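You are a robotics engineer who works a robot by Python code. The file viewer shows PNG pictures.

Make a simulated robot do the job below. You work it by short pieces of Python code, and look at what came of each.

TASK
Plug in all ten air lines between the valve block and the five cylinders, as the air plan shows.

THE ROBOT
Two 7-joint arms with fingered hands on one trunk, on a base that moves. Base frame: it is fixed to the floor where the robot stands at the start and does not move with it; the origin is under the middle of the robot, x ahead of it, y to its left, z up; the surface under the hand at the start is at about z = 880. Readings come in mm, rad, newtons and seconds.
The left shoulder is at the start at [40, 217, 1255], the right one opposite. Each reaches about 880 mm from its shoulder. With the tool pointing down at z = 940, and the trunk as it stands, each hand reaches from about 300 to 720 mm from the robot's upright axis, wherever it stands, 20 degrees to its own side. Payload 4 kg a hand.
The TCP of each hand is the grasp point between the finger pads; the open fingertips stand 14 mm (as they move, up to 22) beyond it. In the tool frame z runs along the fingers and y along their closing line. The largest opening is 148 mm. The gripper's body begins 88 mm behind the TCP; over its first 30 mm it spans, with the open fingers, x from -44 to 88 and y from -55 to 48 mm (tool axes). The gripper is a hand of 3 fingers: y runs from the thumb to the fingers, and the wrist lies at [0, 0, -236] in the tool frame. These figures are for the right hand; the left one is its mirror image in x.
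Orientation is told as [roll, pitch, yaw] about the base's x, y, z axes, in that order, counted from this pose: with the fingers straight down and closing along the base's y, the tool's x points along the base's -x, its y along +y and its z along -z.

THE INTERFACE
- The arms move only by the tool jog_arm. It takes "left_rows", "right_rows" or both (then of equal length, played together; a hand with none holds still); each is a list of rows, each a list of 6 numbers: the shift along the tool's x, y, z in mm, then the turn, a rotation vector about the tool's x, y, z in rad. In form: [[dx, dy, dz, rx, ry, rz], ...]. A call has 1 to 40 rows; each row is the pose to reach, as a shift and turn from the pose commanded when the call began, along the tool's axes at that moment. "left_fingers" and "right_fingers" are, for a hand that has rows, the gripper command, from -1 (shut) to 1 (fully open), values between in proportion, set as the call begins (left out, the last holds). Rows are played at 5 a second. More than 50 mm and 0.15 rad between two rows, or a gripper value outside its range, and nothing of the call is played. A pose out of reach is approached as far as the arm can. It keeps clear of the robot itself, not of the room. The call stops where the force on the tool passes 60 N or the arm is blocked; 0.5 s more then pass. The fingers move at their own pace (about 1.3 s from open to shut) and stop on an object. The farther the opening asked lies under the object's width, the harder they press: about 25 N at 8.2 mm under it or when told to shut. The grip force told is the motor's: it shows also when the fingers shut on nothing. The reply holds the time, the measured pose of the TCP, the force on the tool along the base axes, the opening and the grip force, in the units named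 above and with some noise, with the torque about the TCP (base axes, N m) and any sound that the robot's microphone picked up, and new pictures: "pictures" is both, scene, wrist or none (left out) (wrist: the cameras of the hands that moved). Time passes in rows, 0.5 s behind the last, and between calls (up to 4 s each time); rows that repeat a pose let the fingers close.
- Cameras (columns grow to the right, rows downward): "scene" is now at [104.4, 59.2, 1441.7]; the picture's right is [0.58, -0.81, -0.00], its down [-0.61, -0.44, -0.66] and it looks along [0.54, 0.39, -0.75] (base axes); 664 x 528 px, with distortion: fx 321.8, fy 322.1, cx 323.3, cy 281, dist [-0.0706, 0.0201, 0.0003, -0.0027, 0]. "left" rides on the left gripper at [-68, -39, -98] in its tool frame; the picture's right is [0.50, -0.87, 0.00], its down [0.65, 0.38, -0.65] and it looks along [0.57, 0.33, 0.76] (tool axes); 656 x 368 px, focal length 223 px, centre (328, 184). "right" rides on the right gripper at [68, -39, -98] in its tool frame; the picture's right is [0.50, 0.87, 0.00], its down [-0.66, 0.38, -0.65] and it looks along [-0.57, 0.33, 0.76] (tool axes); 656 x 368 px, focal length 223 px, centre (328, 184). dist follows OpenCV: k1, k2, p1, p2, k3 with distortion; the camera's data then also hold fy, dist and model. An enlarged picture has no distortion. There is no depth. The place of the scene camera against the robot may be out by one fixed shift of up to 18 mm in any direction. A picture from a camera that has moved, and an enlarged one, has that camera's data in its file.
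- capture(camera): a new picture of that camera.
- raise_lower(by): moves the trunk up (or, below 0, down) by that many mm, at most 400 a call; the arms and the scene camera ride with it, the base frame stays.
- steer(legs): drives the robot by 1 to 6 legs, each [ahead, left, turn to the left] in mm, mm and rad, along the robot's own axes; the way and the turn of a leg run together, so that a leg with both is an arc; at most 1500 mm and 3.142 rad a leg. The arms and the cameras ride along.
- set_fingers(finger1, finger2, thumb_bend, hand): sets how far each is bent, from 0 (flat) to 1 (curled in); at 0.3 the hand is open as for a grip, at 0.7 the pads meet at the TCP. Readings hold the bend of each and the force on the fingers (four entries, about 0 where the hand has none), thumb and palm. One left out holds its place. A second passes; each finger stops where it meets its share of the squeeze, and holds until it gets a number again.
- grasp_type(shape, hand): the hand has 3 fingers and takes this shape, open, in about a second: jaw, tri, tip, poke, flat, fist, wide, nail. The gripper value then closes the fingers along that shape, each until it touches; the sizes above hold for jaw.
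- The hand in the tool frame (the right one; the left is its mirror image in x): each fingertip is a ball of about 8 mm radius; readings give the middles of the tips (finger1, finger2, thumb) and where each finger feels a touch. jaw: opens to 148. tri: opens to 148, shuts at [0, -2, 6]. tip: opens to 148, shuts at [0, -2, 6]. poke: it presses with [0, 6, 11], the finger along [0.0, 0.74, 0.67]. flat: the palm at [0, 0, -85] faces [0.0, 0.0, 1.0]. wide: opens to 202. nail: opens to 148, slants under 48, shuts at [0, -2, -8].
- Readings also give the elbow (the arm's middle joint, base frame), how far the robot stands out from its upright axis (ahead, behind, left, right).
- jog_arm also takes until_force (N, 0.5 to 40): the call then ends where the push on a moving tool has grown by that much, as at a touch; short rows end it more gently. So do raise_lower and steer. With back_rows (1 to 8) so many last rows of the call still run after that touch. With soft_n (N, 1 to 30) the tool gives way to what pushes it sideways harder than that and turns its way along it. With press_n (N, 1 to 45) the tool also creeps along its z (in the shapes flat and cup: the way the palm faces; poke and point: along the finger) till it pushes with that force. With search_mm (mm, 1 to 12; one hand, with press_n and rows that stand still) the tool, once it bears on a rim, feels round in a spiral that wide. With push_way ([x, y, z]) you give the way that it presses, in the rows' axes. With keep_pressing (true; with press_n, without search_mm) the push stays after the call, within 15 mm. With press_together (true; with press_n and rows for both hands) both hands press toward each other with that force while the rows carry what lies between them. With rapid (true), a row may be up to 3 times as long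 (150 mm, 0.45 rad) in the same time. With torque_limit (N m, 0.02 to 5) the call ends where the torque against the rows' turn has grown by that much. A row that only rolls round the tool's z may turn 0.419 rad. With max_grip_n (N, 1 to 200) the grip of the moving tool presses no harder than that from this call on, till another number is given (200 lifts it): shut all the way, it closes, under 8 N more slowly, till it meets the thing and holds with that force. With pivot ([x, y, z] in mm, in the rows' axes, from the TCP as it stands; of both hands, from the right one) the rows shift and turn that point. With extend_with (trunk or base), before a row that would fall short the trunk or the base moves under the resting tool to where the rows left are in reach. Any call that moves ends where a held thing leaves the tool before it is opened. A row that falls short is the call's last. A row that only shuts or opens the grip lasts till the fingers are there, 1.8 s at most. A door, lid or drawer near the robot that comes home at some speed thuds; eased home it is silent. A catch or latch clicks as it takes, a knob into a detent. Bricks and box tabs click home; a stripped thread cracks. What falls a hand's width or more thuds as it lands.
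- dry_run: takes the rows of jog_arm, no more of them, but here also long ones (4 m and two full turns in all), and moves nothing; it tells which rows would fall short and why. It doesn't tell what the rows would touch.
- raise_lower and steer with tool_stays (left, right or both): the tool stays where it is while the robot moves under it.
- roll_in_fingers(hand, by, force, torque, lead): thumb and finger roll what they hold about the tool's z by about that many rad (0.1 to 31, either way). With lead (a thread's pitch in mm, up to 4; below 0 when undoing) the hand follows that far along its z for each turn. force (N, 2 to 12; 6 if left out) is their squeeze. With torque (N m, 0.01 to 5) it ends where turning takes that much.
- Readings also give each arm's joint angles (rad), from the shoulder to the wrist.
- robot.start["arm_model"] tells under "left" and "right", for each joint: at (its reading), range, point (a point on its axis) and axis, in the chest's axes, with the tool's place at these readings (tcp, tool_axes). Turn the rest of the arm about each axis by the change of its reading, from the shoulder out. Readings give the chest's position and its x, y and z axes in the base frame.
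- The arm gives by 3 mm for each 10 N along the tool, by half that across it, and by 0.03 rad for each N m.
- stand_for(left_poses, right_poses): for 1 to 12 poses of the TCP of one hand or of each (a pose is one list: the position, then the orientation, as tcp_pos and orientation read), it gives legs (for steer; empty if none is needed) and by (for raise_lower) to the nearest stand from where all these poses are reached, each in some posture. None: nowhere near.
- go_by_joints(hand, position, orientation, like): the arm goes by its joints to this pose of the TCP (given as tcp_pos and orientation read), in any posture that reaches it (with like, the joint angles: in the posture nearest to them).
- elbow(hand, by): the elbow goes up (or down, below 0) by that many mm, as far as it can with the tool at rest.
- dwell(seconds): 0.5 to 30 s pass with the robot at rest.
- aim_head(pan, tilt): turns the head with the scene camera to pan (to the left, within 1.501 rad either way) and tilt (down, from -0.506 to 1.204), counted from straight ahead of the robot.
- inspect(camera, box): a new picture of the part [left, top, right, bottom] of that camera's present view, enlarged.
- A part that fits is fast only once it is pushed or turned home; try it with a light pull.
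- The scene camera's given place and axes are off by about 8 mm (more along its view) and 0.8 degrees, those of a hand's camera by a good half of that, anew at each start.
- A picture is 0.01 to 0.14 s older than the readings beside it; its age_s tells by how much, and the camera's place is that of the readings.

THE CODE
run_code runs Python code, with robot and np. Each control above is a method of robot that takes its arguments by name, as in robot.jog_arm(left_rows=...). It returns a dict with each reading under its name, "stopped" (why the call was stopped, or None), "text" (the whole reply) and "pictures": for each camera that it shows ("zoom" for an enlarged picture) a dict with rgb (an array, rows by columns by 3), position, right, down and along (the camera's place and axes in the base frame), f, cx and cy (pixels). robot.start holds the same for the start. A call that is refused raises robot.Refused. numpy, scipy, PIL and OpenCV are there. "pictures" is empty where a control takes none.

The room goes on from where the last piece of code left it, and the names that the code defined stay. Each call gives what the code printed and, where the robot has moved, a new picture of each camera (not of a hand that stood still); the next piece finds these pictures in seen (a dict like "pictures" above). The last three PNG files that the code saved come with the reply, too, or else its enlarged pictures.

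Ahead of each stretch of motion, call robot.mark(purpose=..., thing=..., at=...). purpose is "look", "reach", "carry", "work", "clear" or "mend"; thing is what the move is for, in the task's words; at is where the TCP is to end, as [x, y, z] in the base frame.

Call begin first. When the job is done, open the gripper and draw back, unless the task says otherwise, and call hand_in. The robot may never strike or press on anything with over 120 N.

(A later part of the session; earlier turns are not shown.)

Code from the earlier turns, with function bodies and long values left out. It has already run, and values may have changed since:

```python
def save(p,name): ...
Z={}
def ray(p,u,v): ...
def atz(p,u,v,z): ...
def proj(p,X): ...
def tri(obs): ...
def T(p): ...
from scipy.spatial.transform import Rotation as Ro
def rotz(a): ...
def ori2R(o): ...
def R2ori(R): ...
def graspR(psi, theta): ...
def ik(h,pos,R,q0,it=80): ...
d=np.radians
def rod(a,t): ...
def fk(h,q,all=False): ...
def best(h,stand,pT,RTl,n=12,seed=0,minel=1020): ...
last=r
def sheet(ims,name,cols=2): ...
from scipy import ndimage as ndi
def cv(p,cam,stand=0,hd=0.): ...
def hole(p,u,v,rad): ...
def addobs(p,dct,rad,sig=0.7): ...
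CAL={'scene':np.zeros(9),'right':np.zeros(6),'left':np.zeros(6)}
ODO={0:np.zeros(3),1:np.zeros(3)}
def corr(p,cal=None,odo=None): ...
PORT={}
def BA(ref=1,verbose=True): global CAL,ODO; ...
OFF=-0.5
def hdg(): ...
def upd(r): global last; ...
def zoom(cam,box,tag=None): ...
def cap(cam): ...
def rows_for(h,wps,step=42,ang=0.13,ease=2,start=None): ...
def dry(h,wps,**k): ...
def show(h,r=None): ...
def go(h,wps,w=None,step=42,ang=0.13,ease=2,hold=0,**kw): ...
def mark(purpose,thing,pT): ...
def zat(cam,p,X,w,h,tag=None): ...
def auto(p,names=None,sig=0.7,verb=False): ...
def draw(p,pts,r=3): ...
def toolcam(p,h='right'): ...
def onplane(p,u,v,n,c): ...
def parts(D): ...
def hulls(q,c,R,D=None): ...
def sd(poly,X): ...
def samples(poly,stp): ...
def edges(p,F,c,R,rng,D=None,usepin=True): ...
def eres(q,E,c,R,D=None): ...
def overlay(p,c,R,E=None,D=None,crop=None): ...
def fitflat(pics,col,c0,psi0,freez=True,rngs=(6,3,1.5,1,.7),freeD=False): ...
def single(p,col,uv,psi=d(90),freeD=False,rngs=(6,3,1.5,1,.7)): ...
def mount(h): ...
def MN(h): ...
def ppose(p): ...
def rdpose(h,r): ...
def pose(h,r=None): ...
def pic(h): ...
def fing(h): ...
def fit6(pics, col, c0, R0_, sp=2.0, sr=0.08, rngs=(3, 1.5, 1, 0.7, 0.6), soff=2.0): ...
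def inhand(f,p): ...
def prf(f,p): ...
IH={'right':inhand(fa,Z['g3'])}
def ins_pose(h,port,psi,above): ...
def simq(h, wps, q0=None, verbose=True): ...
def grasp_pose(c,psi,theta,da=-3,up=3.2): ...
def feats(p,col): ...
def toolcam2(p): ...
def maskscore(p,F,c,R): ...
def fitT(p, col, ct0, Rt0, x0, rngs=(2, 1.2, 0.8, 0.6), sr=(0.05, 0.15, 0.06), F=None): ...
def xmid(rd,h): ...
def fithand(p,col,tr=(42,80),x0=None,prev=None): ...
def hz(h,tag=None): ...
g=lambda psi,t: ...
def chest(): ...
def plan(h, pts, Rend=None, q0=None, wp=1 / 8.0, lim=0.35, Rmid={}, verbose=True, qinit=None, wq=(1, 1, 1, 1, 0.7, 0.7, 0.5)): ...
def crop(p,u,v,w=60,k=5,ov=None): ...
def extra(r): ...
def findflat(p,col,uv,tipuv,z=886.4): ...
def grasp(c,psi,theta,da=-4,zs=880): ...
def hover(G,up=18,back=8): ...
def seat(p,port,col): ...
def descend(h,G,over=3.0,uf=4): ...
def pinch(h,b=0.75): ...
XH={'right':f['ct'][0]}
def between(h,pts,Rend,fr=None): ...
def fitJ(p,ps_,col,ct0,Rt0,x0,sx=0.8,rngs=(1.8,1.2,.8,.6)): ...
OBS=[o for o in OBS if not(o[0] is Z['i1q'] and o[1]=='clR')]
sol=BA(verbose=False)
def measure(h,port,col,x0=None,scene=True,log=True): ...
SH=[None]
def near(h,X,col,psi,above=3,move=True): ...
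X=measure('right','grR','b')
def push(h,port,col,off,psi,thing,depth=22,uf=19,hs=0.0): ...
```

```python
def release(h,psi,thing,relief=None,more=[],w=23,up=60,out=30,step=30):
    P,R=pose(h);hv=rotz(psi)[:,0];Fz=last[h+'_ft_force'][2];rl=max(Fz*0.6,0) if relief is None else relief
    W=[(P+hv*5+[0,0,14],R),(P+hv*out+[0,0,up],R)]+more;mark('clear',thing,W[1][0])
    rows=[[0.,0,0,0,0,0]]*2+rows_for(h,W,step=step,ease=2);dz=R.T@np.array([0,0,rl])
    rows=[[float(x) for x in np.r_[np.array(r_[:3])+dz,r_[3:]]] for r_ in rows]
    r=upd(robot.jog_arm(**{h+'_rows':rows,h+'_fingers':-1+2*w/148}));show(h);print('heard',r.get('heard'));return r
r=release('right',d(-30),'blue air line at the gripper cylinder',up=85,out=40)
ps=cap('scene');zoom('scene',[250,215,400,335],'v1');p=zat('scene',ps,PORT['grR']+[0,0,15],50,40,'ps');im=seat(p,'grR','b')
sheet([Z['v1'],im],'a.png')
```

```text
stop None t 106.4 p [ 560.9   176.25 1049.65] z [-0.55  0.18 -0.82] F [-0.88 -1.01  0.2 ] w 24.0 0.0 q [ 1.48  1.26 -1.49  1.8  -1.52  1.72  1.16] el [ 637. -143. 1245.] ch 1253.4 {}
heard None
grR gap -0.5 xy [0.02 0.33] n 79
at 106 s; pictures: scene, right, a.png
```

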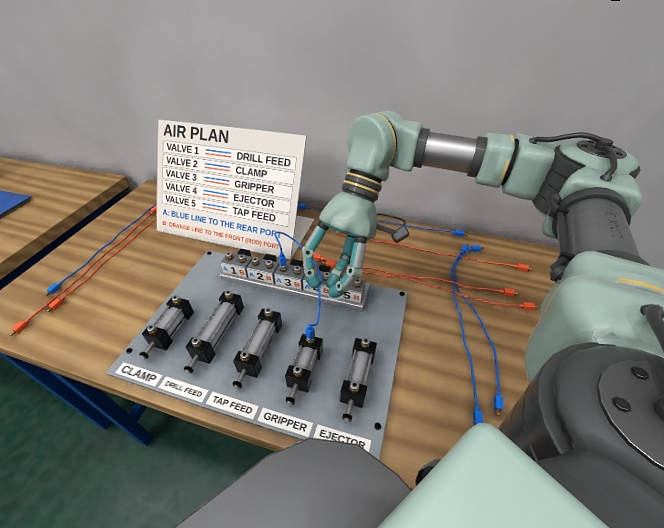

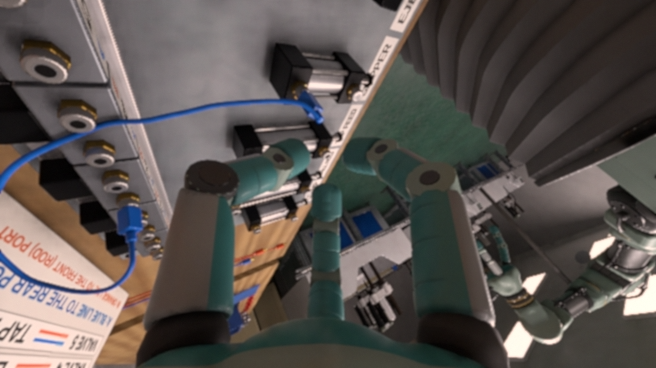

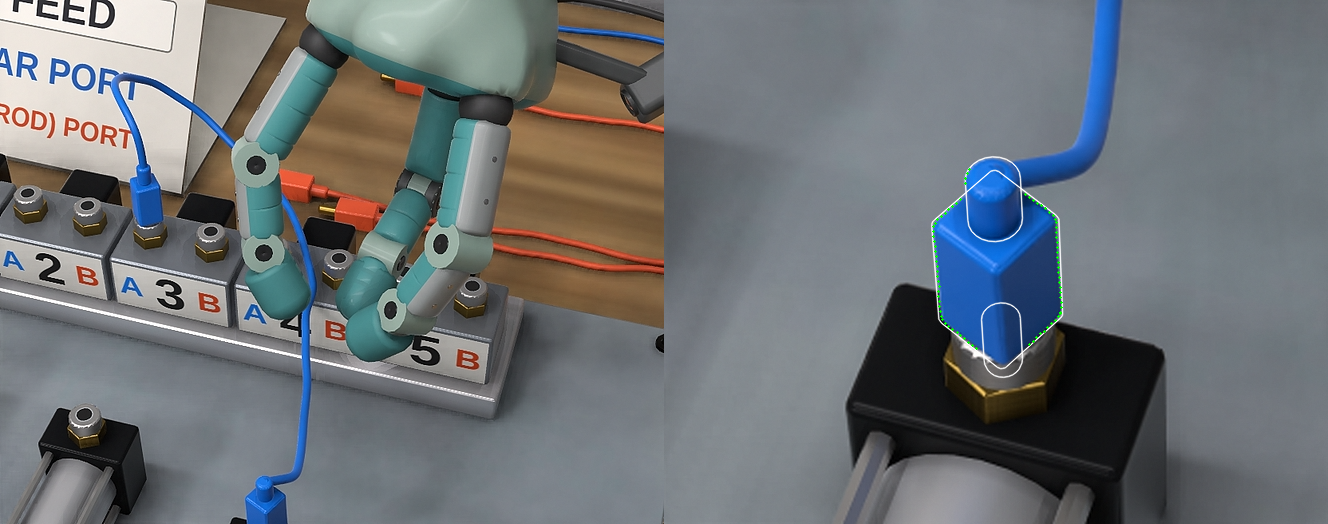

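```python
def trace(p1,pts,p2,col,zs=np.arange(882,1120,2.)):
    b=feats(dict(p2,cam='scene'),col)[1];q2=corr(p2);out=[]
    for uv in pts:
        Xs=np.array([atz(corr(p1),*uv,z) for z in zs]);u=proj(q2,Xs)+OFF;v=ndi.map_coordinates(b,[u[:,1],u[:,0]],order=1,cval=-1)
        lab,n=ndi.label(v>0);print(uv,[Xs[lab==k+1].mean(0).round() for k in range(n)])
trace(Z['v1'],[(118,85),(160,88),(205,115),(285,195),(308,260),(305,380),(300,450)],pic('right'),'b')
G=grasp(PORT['o2L'],d(90.5),d(47),da=-4.5)
W=[([650,150,1085],g(10,-5)),([760,200,1020],g(65,32)),hover(G,22,8)]
dry('right',W+[G]);print(simq('right',W,verbose=False))
```

```text
(118, 85) [array([760., 361., 965.]), array([ 621.,  291., 1083.])]
(160, 88) [array([746., 329., 980.]), array([ 621.,  272., 1085.])]
(205, 115) [array([ 676.,  275., 1028.]), array([ 619.,  252., 1077.])]
(285, 195) [array([722., 253., 943.])]
(308, 260) [array([681., 228., 940.]), array([ 545.,  186., 1081.])]
(305, 380) [array([601., 205., 944.])]
(300, 450) [array([552., 193., 956.]), array([531., 186., 985.])]
21 every row is in reach
right fingertips at the last pose, as now bent (base frame): [[714.0, 466.0, 890.0], [681.0, 457.0, 890.0], [692.0, 481.0, 911.0]]
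[ 1.14  1.15 -1.49  1.24 -1.1   0.69 -1.19]
at 106 s; pictures: scene
```

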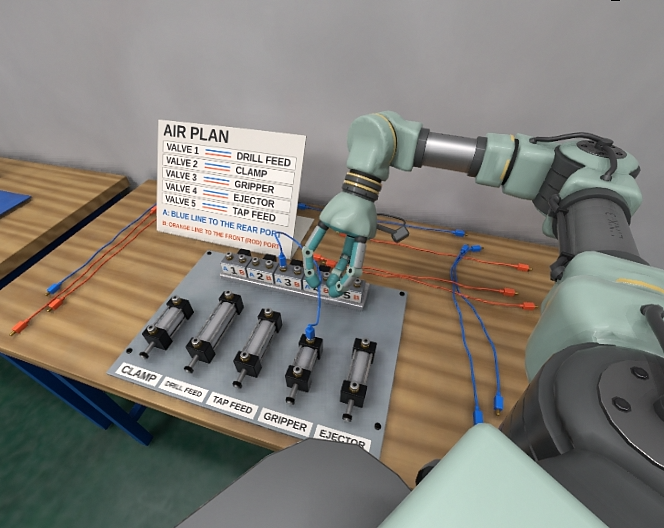

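```python
def look_flat(h,col,c,psi,z=886.4):
    p=zoom(h,[275,100,405,210] if h=='right' else [251,100,381,210],'lf');f=fitflat([p],col,np.r_[c[:2],z],psi,freez=False,rngs=(4,2,1.2,.8))
    print('plug',f['c'],'psi %.1f rms %.2f'%(np.degrees(f['psi']),f['rms']),f['n'],'moved',f['c'][:2]-np.array(c[:2]))
    ps_=zat('scene',cap('scene'),f['c']+[0,0,10],70,56,'lfs');sheet([overlay(p,f['c'],f['R'],f['Es'][0]),overlay(ps_,f['c'],f['R'])],'a.png');return f
mark('reach','orange air line',G[0])
r=go('right',W,w=28)
f=look_flat('right','o',PORT['o2L'],d(90.5))
```

```text
stop None t 110.9 p [790.87 264.12 922.74] z [-0.01  0.73 -0.69] F [-0.07  0.12  0.3 ] w 28.0 0.0 q [ 1.09  1.16 -1.43  1.25 -1.13  0.7  -1.19] el [ 635. -123. 1184.] ch 1257.5 {}
plug [792.01 270.41 886.4 ] psi 88.3 rms 0.14 [96] moved [ 1.47 -5.98]
at 111 s; pictures: scene, right, a.png
```

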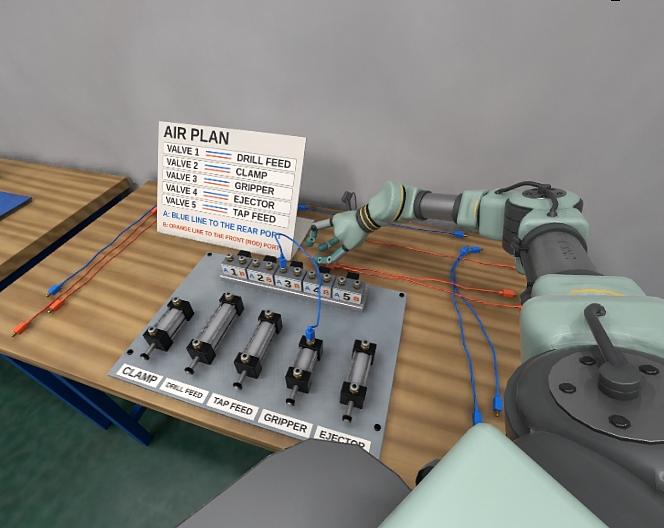

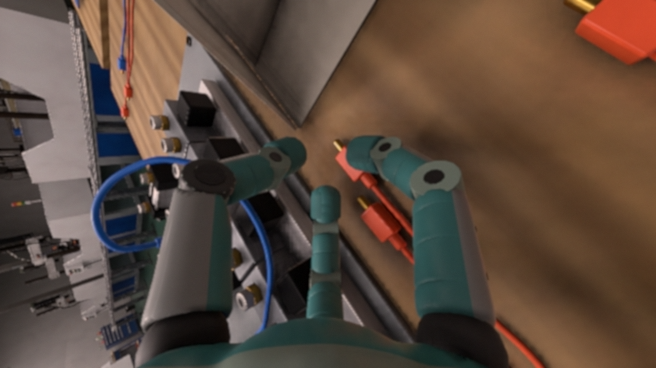

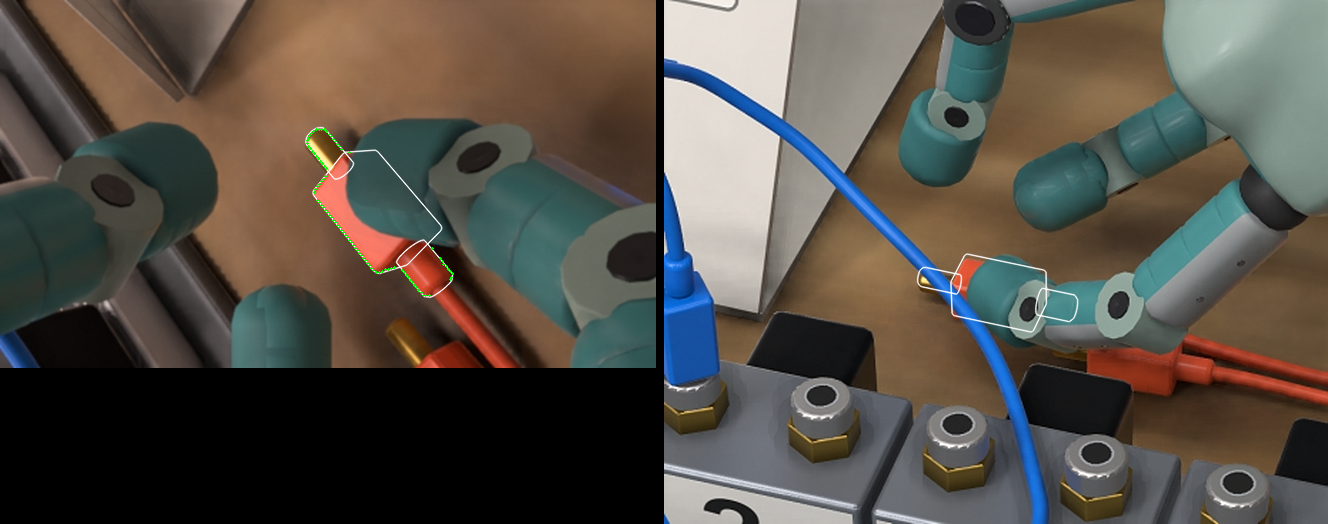

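```python
def grip(h,col):
    r=upd(robot.set_fingers(finger1=0.9,finger2=0.9,thumb_bend=0.675,hand=h));show(h);fing(h)
    return inh(h,col)
def inh(h,col,tr=(40,76),prev=None):
    x0=xmid(last,h)/0.6;x0=np.sign(x0)*max(abs(x0)-0.5,0)
    p=hz(h,'gh');f=fithand(p,col,tr=tr,x0=x0,prev=prev);IH[h]=(f['ct'],f['Rt']);XH[h]=x0
    ps_=zat('scene',cap('scene'),f['c'],60,48,'gs');sheet([overlay(p,f['c'],f['R'],f['Es'][0]),overlay(ps_,f['c'],f['R'])],'a.png');return f
G=grasp(f['c'],f['psi'],d(47),da=-4.5)
r=descend('right',G)
if abs(pose('right')[0][2]-G[0][2])<1.6: f=grip('right','o')
```

```text
stop None t 112.4 p [791.99 267.92 900.61] z [ 0.02  0.73 -0.68] F [ 0.58 -0.56  2.3 ] w 28.3 0.0 q [ 1.03  1.13 -1.41  1.22 -1.1   0.63 -1.17] el [ 632. -116. 1171.] ch 1257.3 {}
tips [[19.6, 9.6, 5.4], [-18.9, 10.3, 6.3], [0.5, -21.4, 6.7]] bend [0.63, 0.63, 0.62] ff [1.6, 1.4, 0.1, 0.0, 0.0, 0.0] touch [[18.4, 14.6, 12.6], [-16.5, 14.8, 14.3], None]
off [ 0.08  1.28 -0.56]
stop None t 113.3 p [791.28 267.45 897.8 ] z [ 0.02  0.73 -0.68] F [-0.1 -0.8 -0.4] w 7.6 3.8 q [ 1.03  1.12 -1.41  1.22 -1.1   0.63 -1.17] el [ 631. -113. 1165.] ch 1257.2 {}
tips [[12.0, 5.0, 4.6], [-12.3, 5.0, 4.5], [0.3, -14.0, 5.5]] bend [0.68, 0.68, 0.66] ff [3.6, 3.5, 0.1, 0.0, 0.0, 0.0] touch [[6.4, 5.1, 3.3], [-7.0, 4.2, 3.7], None]
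ct [-0.    6.8  11.68] theta 60.6 side -1.7 roll -18.1 tip [-0.68 -4.69 32.06] | pinch a,u [-5.32  4.9 ] thumb [ 4.82 19.93] | bias 0.03 rms 0.29 n 27 sdrot [2.6  0.83 0.9 ]
at 113 s; pictures: scene, right, a.png
```

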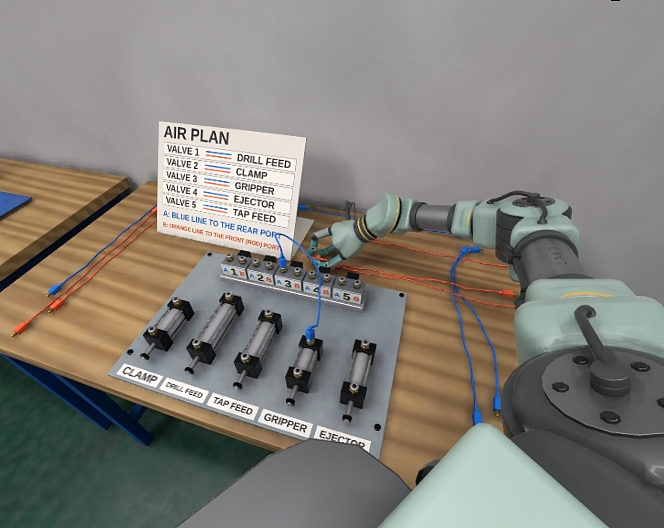

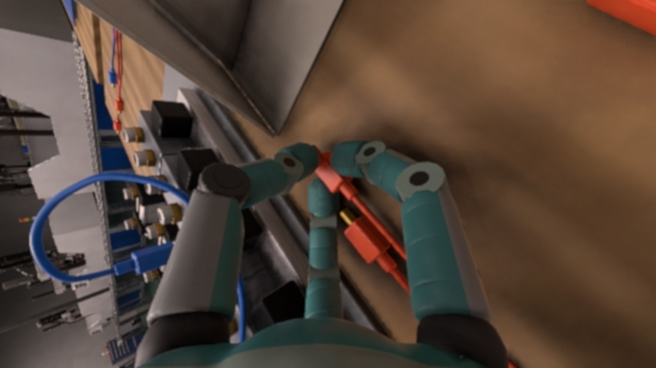

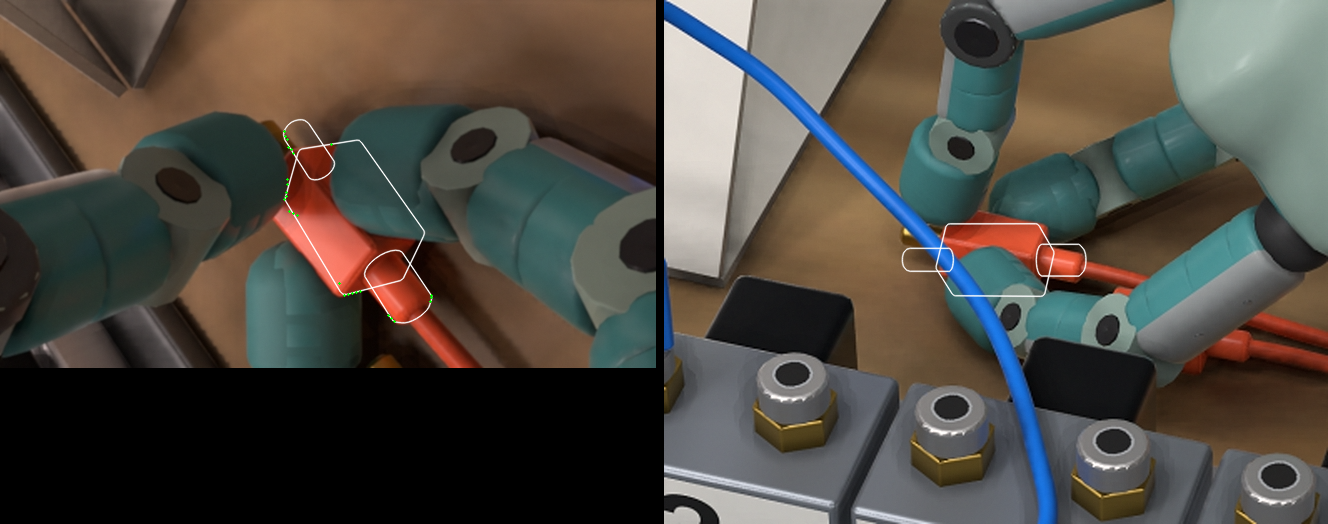

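```python
r=upd(robot.set_fingers(finger1=0.9,finger2=0.9,hand='right'));show('right');fing('right')
p=hz('right','gh');im,body,teal=feats(p,'o')
for uv in[(330,250),(300,170),(320,160),(395,250),(400,300),(300,100),(450,290),(240,300),(380,350),(275,130),(330,120)]:
    c_=im[uv[1],uv[0]];print(uv,c_.round(),round(float((c_[0]-c_[1])/(c_.sum()+15)),2),round(float((c_[0]-2*c_[1]+c_[2])/(c_.sum()+15)),2))
sheet([p,np.stack([body>0,teal,teal*0],2).astype(np.uint8)*255],'a.png')
```

```text
stop None t 114.3 p [791.51 267.6  897.81] z [ 0.02  0.73 -0.68] F [-0.21  0.37 -0.3 ] w 4.5 10.9 q [ 1.03  1.12 -1.41  1.22 -1.1   0.63 -1.17] el [ 631. -113. 1165.] ch 1258.1 {}
tips [[12.3, 2.0, 3.0], [-11.3, 2.0, 2.3], [-0.2, -13.3, 6.1]] bend [0.7, 0.69, 0.68] ff [9.7, 9.6, 0.0, 0.1, 2.3, 0.0] touch [[5.9, 2.4, 3.4], [-7.0, 2.2, 2.9], [0.5, -8.1, 11.1]]
(330, 250) [206. 113. 100.] 0.21 0.19
(300, 170) [45.  9.  2.] 0.51 0.42
(320, 160) [31. 49. 48.] -0.13 -0.14
(395, 250) [76. 23. 11.] 0.43 0.32
(400, 300) [116.  34.  15.] 0.46 0.35
(300, 100) [115.  82.  58.] 0.12 0.03
(450, 290) [43. 24. 13.] 0.21 0.1
(240, 300) [ 78. 113. 112.] -0.11 -0.11
(380, 350) [22.  9.  4.] 0.26 0.16
(275, 130) [69. 40. 15.] 0.21 0.03
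(330, 120) [64. 43. 32.] 0.13 0.06
at 114 s; pictures: scene, right, a.png
```

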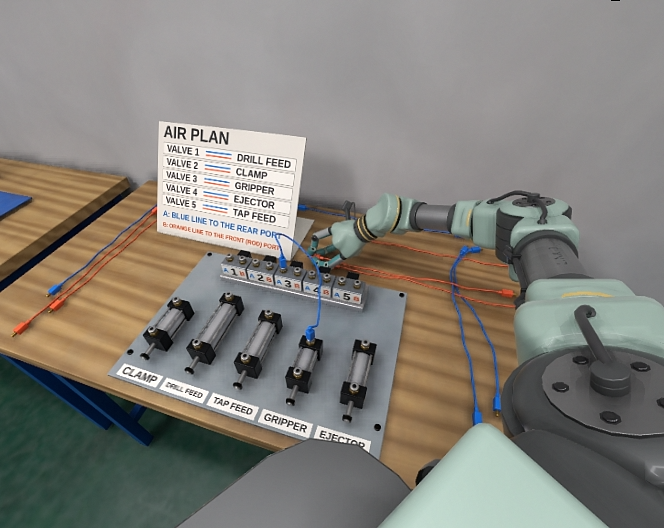

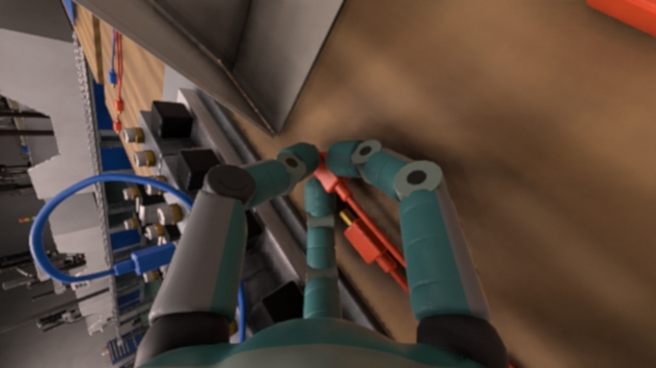

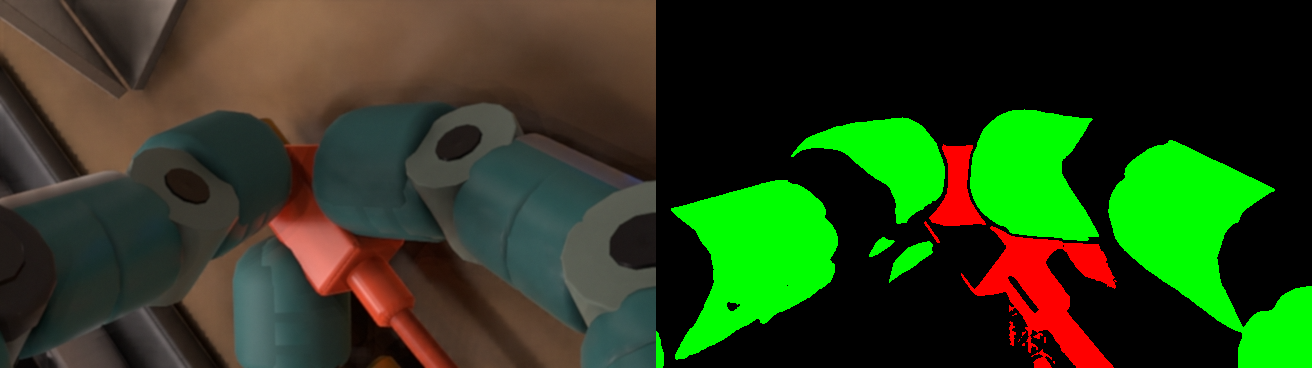

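```python
_feats=feats
def feats(p,col):
    im,body,teal=_feats(p,col)
    if col=='o':
        R,G,B=im[...,0],im[...,1],im[...,2];S=R+G+B+50;body=np.minimum((R-2*G+B)/S-0.115,(R-B)/S-0.08)
    return im,body,teal
f=inh('right','o')
psi=d(-45);E=ins_pose('right','3B',psi,18);P,R=pose('right')
W=[(P+[0,-3,35],R),([778,245,985],g(55,28)),([730,250,1015],g(0,-10)),E]
dry('right',W+[ins_pose('right','3B',psi,-15)]);print(simq('right',W,verbose=False))
```

```text
ct [-0.02  1.72  7.64] theta 54.5 side -2.0 roll -2.4 tip [ -0.85 -11.87  26.67] | pinch a,u [-4.24  2.66] thumb [ 7.48 13.11] | bias -0.20 rms 0.18 n 68 sdrot [1.87 0.9  0.51]
25 every row is in reach
right fingertips at the last pose, as now bent (base frame): [[580.0, 428.0, 965.0], [593.0, 449.0, 964.0], [595.0, 433.0, 952.0]]
[ 1.41  1.04 -1.54  1.28 -1.44  1.47  1.46]
at 114 s; pictures: scene, a.png
```

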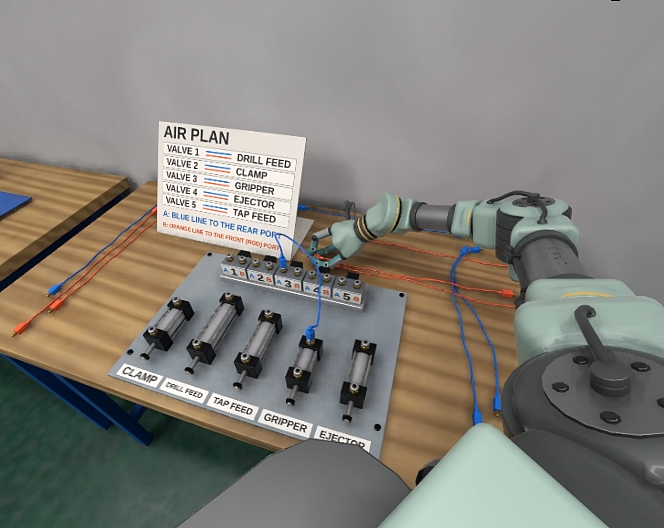

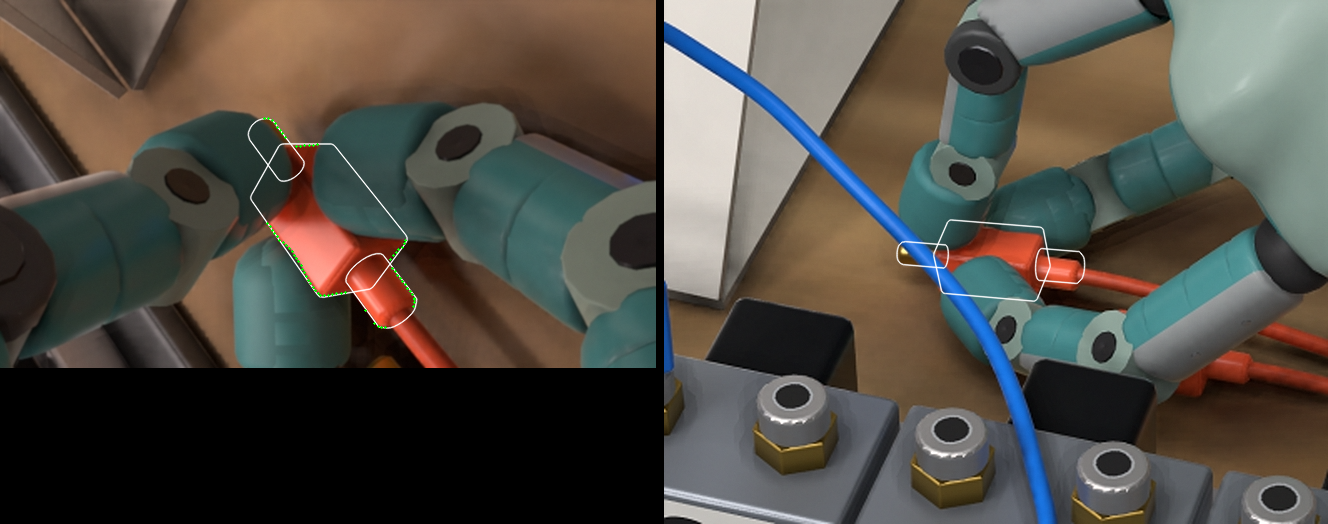

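```python
ps_=zoom('scene',[255,215,345,345],'v2');b=feats(ps_,'b')[1]>0
from skimage.morphology import skeletonize
```

```text
Traceback (most recent call last):
  File "code74", line 3, in <module>
    from skimage.morphology import skeletonize
ModuleNotFoundError: No module named 'skimage'
at 114 s; pictures: 291_zoom.png
```

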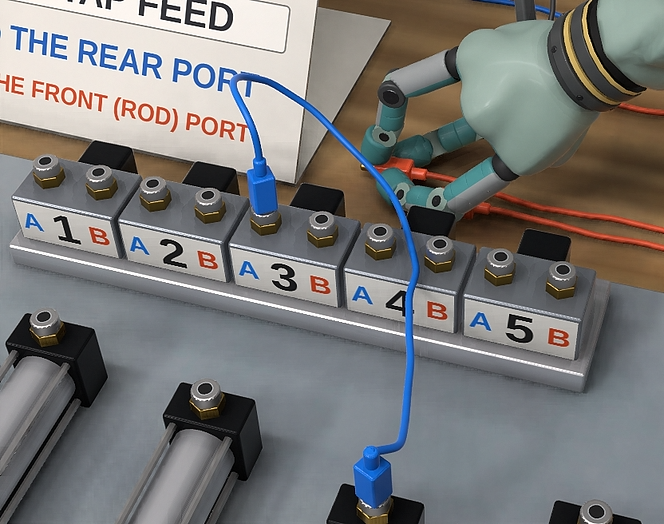

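```python
trace(pic('right'),[(80,280),(45,270),(35,240),(55,195),(100,178),(150,182),(180,195),(240,300),(242,335)],Z['v2'],'b')
```

```text
(80, 280) []
(45, 270) [array([ 687.,  322., 1012.])]
(35, 240) []
(55, 195) []
(100, 178) []
(150, 182) [array([729., 339., 962.])]
(180, 195) [array([718., 332., 946.]), array([751., 306., 958.])]
(240, 300) [array([715., 247., 942.]), array([845., 222., 992.])]
(242, 335) [array([690., 232., 941.])]
at 114 s; pictures: none, as the robot has not moved
```

```python
mark('carry','orange air line to valve 3 B',E[0])
r=go('right',W,step=34);fing('right')
X=measure('right','3B','o')
```

```text
stop None t 119.7 p [678.97 274.74 999.26] z [-0.41  0.41 -0.81] F [-1.68 -0.91  0.5 ] w 4.0 10.2 q [ 1.41  1.05 -1.51  1.29 -1.46  1.48  1.47] el [ 649.  -73. 1225.] ch 1257.2 {}
tips [[12.3, 2.0, 3.0], [-11.6, 3.5, 3.5], [-0.2, -13.3, 6.1]] bend [0.7, 0.69, 0.68] ff [9.7, 9.5, 0.1, 0.0, 1.0, 0.0] touch [[6.0, 2.1, 2.7], [-6.3, 2.6, 2.8], [-0.1, -6.3, 11.0]]
ct [-0.01  2.27  8.04] theta 57.5 side -2.7 roll -3.4 tip [ -1.13 -10.29  27.75] | pinch a,u [-4.31  2.16] thumb [ 6.74 14.14] | bias -0.35 rms 0.07 n 60 sdrot [1.58 0.71 0.51]
wrist hole [-0.22  0.23  0.  ] scene hole [0.22 0.04 0.  ] tri [-0.16 -0.14  0.36] [0.0, 0.0]
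joint ct [-0.29  2.29  8.34] tip [ -1.09 -10.87  27.67] n 64 45 rms 0.08
port [-0.17 -0.16  0.35] tip-port [-1.88  2.44 18.46] axis [-0.02  0.02 -1.  ]
at 120 s; pictures: scene, right, a.png
```

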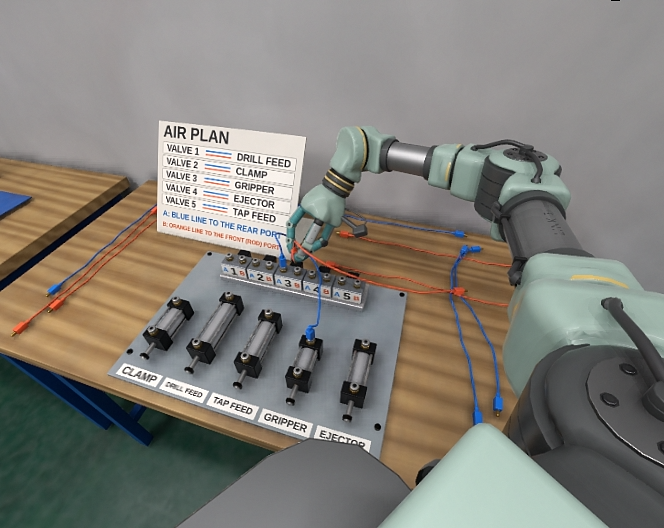

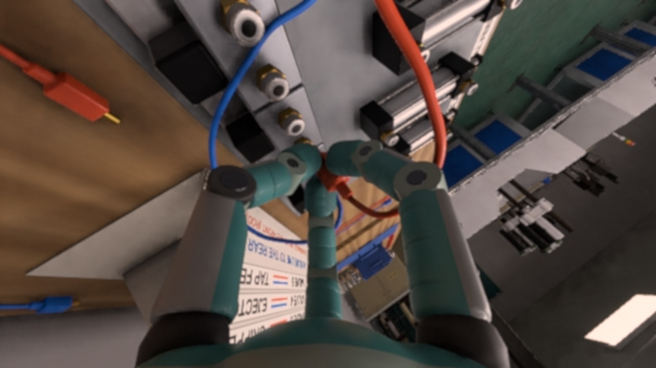

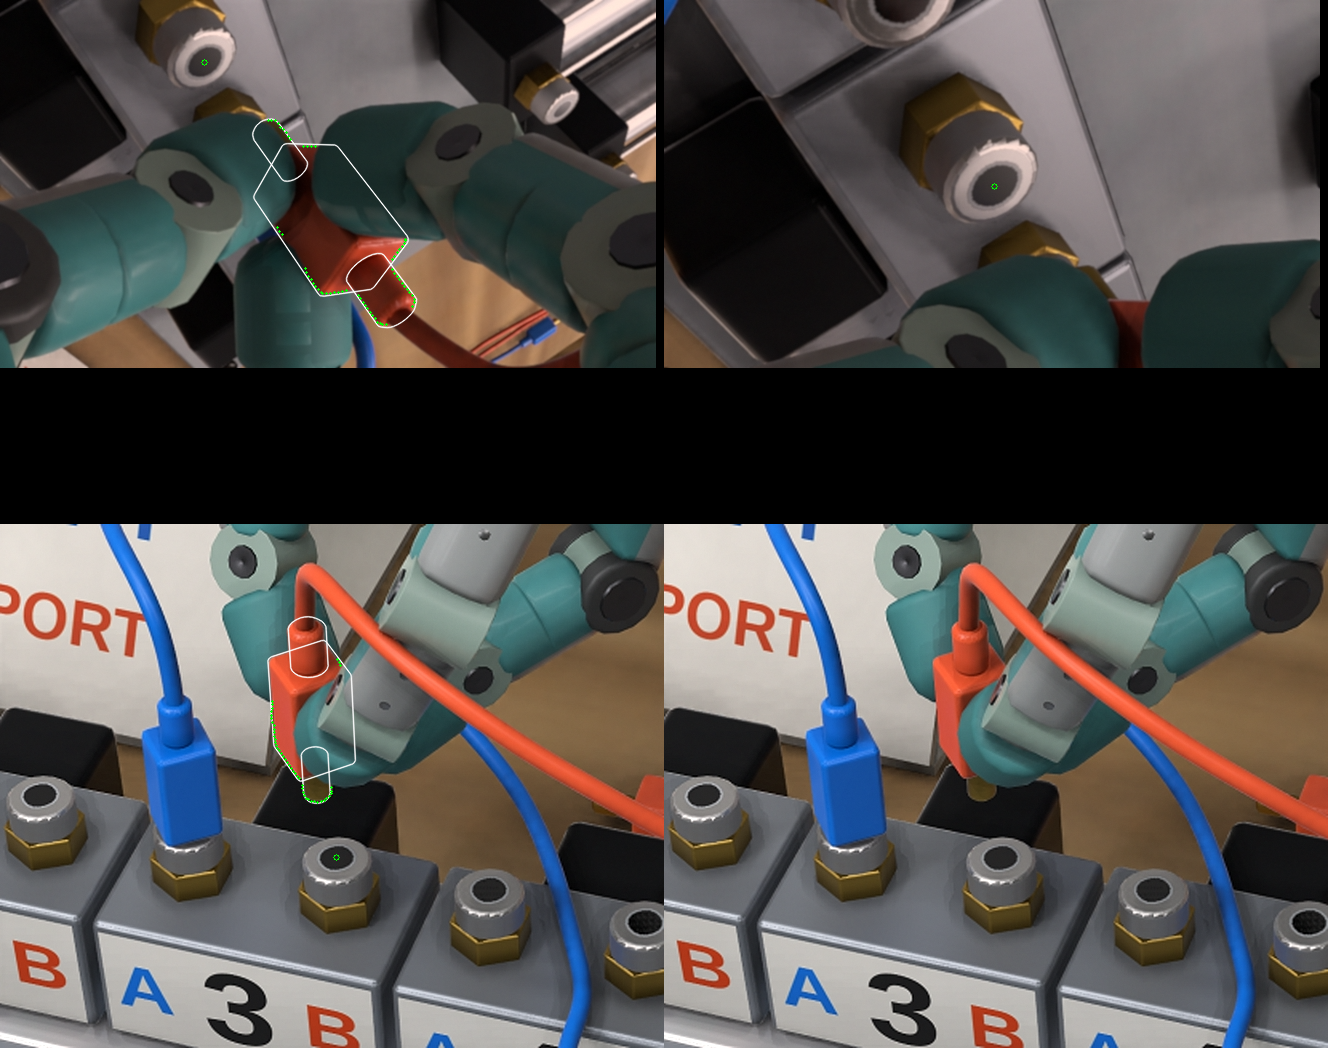

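```python
off,f=near('right',X,'o',psi)
```

```text
stop None t 120.6 p [681.36 271.84 983.31] z [-0.4   0.4  -0.82] F [ 0.37  0.63 -0.5 ] w 4.0 10.3 q [ 1.38  1.04 -1.52  1.28 -1.47  1.47  1.46] el [ 645.  -68. 1221.] ch 1257.3 {}
tips [[12.3, 2.0, 3.0], [-11.6, 3.5, 3.5], [-0.2, -13.3, 6.1]] bend [0.7, 0.69, 0.68] ff [9.8, 9.5, 0.1, 0.1, 1.0, 0.1] touch [[6.2, 1.9, 3.3], [-7.5, 2.4, 2.7], [0.8, -6.9, 11.1]]
tip-port [ 0.46 -0.03  2.36] axis [-0.01  0.03 -1.  ] n 64 shift in hand [-0.01  0.17  0.14]
at 121 s; pictures: scene, right, a.png
```

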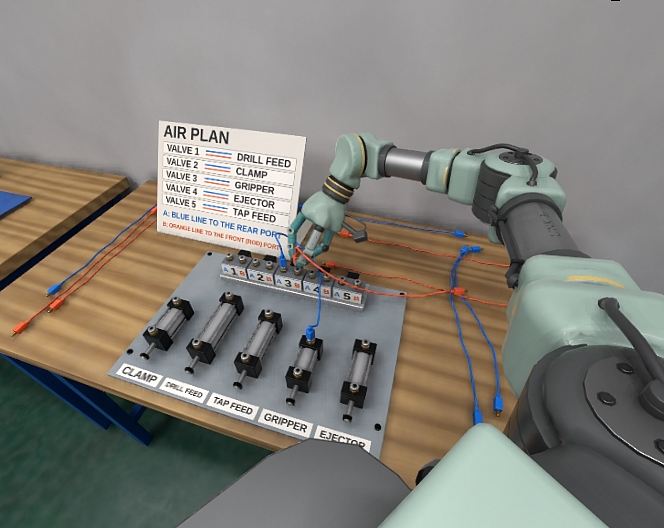

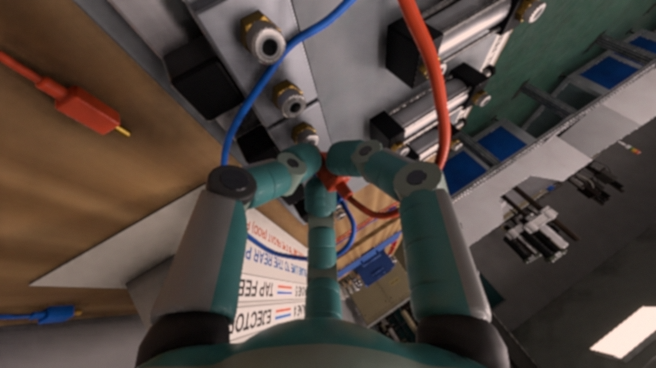

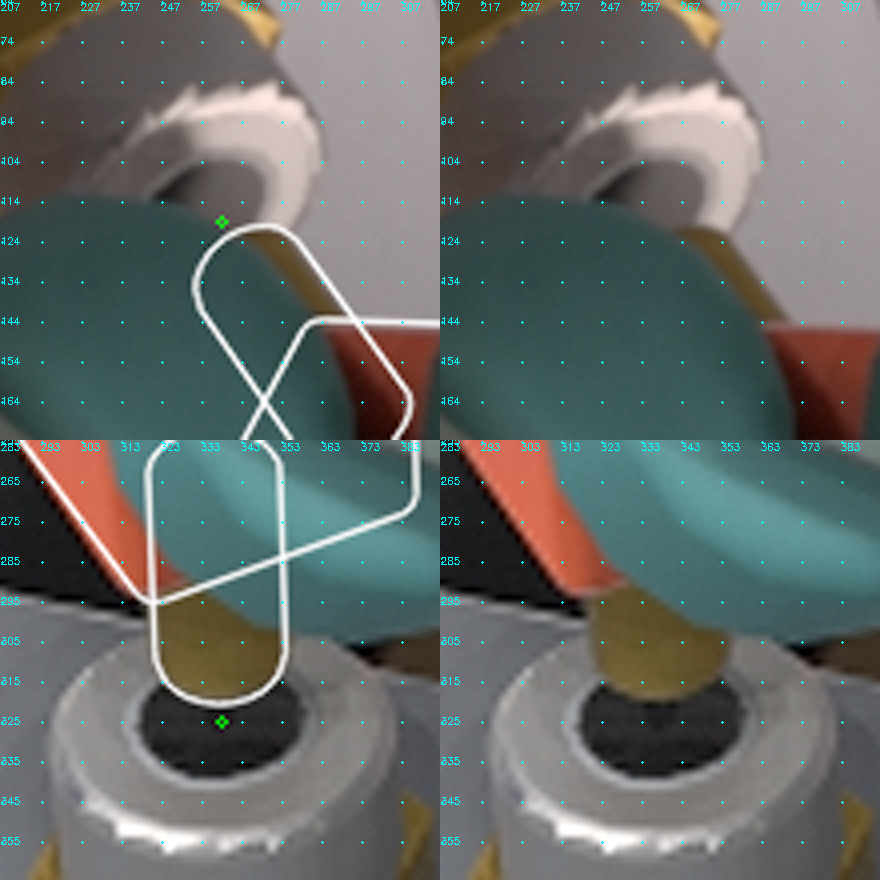

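```python
r=push('right','3B','o',np.array([0,-0.2,3.0]),psi,'orange air line into valve 3 B')
zoom('scene',[410,250,510,330],'n2')
```

```text
stop None t 123.2 p [682.91 271.72 967.47] z [-0.4   0.4  -0.82] F [ 1.69 -3.02 14.1 ] w 3.7 15.3 q [ 1.35  1.03 -1.52  1.26 -1.45  1.44  1.43] el [ 644.  -66. 1212.] ch 1256.7 {'heard': 'snap'}
tips [[11.6, 2.7, 3.5], [-10.7, 3.8, 3.4], [0.2, -11.0, 5.2]] bend [0.69, 0.69, 0.67] ff [11.3, 10.6, 0.0, 0.0, 8.7, 0.0] touch [[7.1, 3.7, 2.9], [-6.1, 4.2, 2.0], [-0.1, -9.9, 11.8]]
went [  1.55  -0.12 -15.84] heard snap
3B gap 1.7 xy [ 0.06 -0.51] n 31
at 123 s; pictures: scene, right, a.png
```

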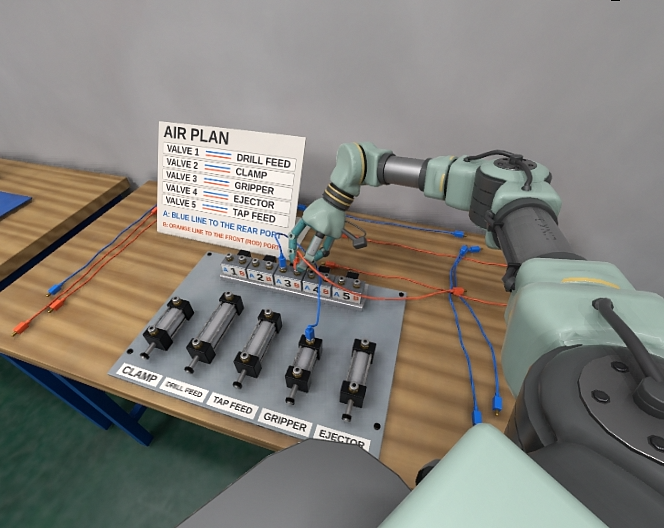

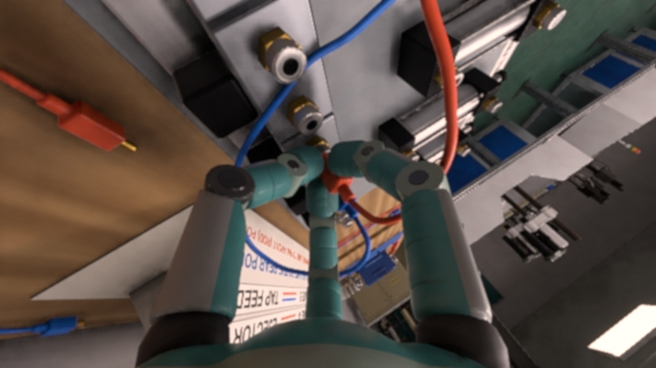

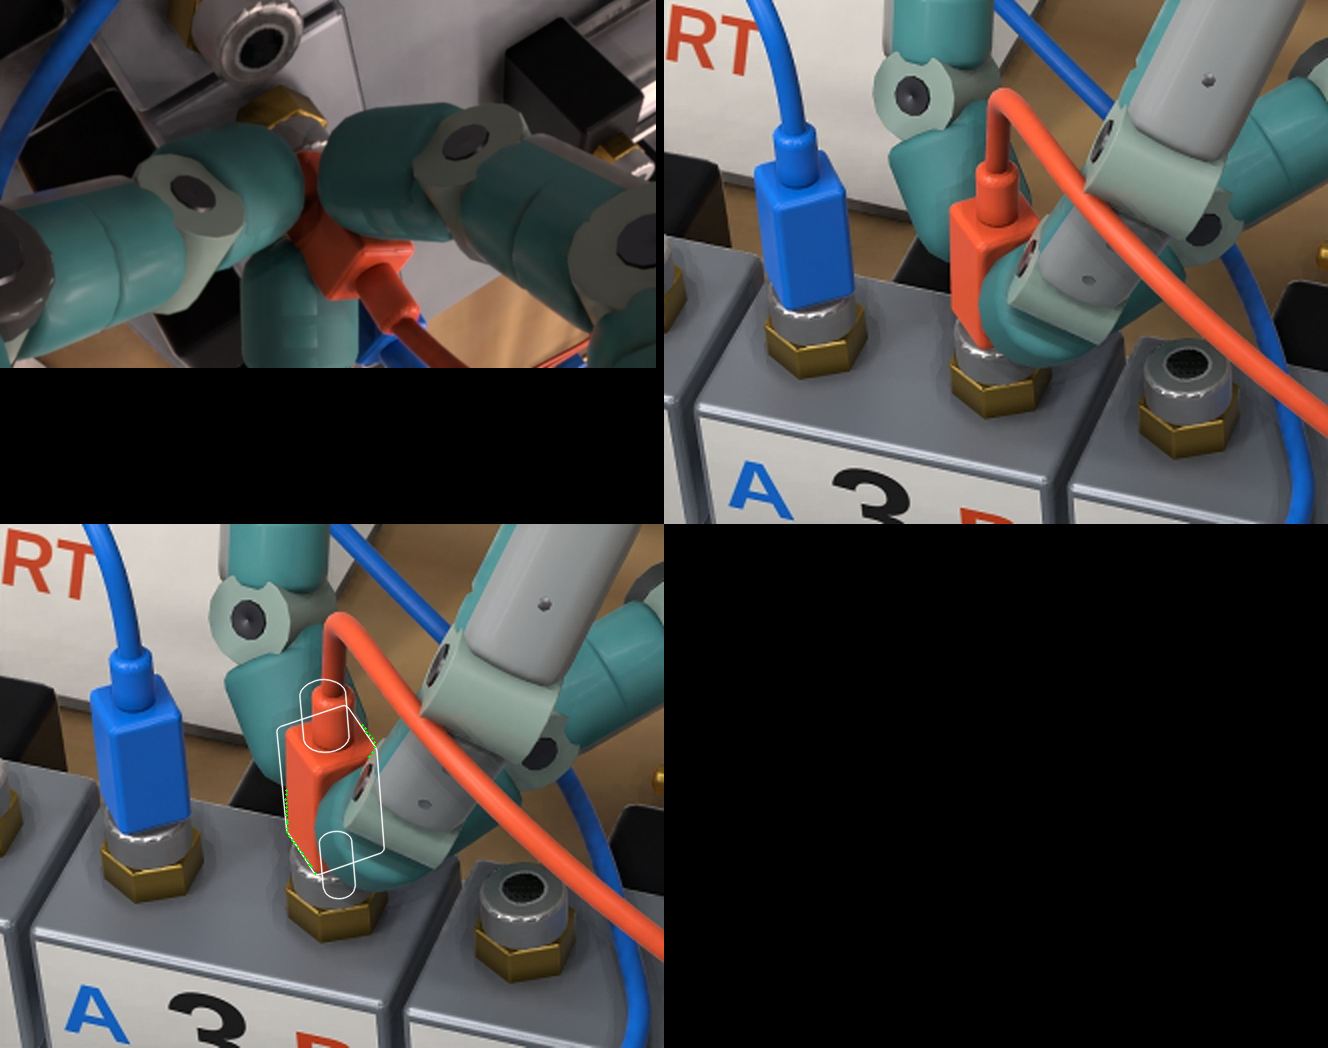

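```python
r=release('right',psi,'orange air line at valve 3 B',up=65,out=35)
ps=cap('scene');p=zat('scene',ps,PORT['3B']+[0,0,15],50,40,'ps');im=seat(p,'3B','o');seat(p,'3A','b')
zoom('scene',[420,255,500,319],'n2');sheet([im,Z['n2']],'a.png')
```

```text
stop None t 125.1 p [ 707.28  248.62 1034.7 ] z [-0.4   0.39 -0.83] F [ 0.1  -0.03  0.8 ] w 23.5 0.0 q [ 1.49  1.08 -1.53  1.22 -1.5   1.64  1.36] el [ 647.  -80. 1244.] ch 1257.2 {}
heard None
3B gap -0.1 xy [0.09 0.01] n 97
3A gap 0.9 xy [ 0.09 -0.35] n 99
at 125 s; pictures: scene, right, a.png
```

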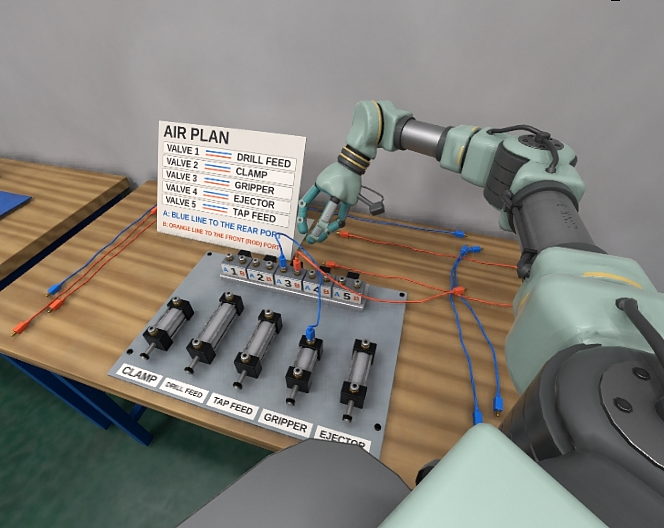

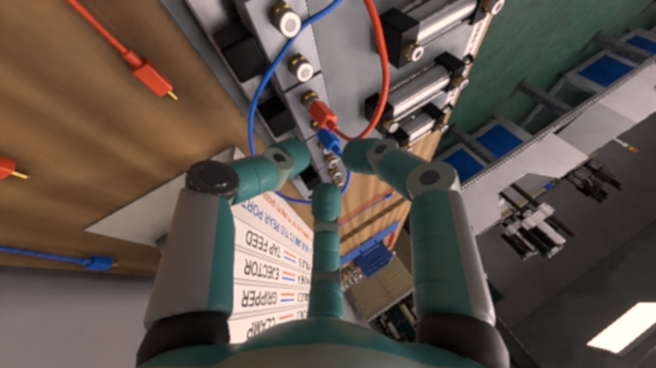

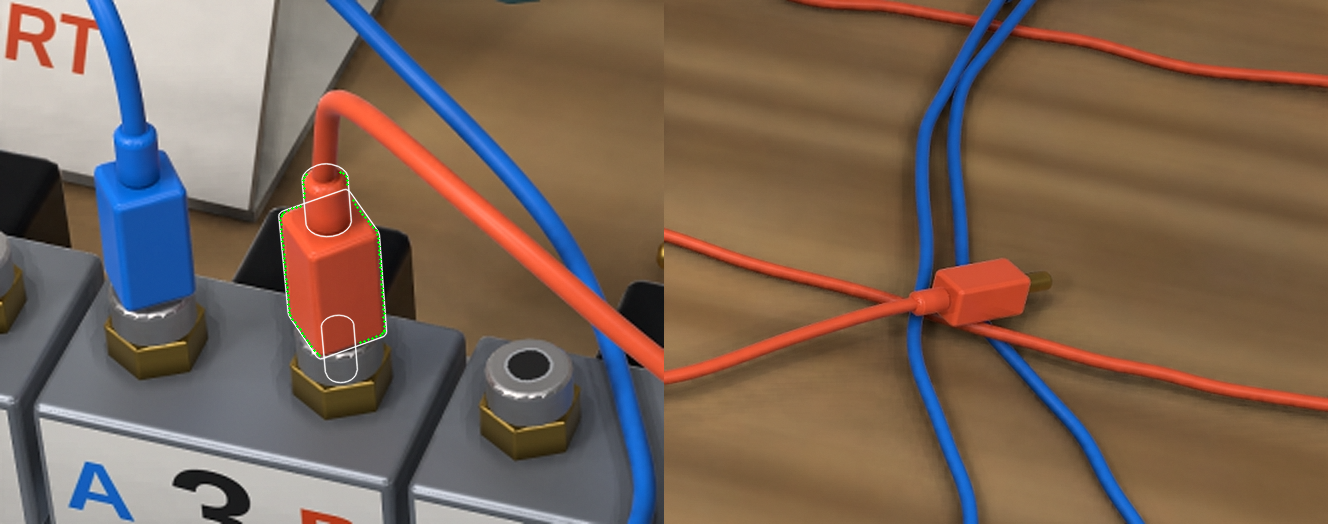

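```python
fb=findflat(Z['n2'],'o',(318,292),(385,279),z=890)
G=grasp(fb['c'],fb['psi'],d(42));H=hover(G,28,10)
W=[([735,110,1030],g(-55,5)),H];rr=dry('right',W+[G])
if 'every row' in rr['text']:
    mark('reach','orange air line, its second plug',G[0]);r=go('right',W,w=29)
    p=zoom('right',[275,100,405,210],'lf');ps_=zat('scene',cap('scene'),fb['c'],60,48,'lfs')
    f=fit6([p,Z['n2']],'o',fb['c'],fb['R']@Ro.from_rotvec([0,.15,0]).as_matrix(),sp=4,sr=.3,rngs=(4,2.5,1.5,1,.7),soff=1.0)
    print(f['c'],f['R'][:,0],f['R'][:,2],f['rms'],f['n'],f['x'][6:])
    sheet([overlay(p,f['c'],f['R'],f['Es'][0]),overlay(Z['n2'],f['cs'][1],f['R'],f['Es'][1]),p,ps_],'a.png')
```

```text
plug [768.94 -85.54 890.  ] psi -60.7 rms 0.32 [115]
14 every row is in reach
right fingertips at the last pose, as now bent (base frame): [[749.0, 103.0, 890.0], [774.0, 126.0, 890.0], [777.0, 98.0, 910.0]]
stop None t 128.2 p [760.73 -75.   928.51] z [ 0.33 -0.58 -0.74] F [-0.09  0.44  0.1 ] w 29.2 0.0 q [ 1.57  1.33 -2.11  1.81 -2.81  2.06  1.93] el [ 626. -171. 1248.] ch 1264.4 {}
[769.06 -87.65 890.37] [ 0.53 -0.84 -0.08] [0.25 0.07 0.96] 0.09734543922240876 [87, 109] [-1.94 -0.21]
at 128 s; pictures: scene, right, a.png
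```

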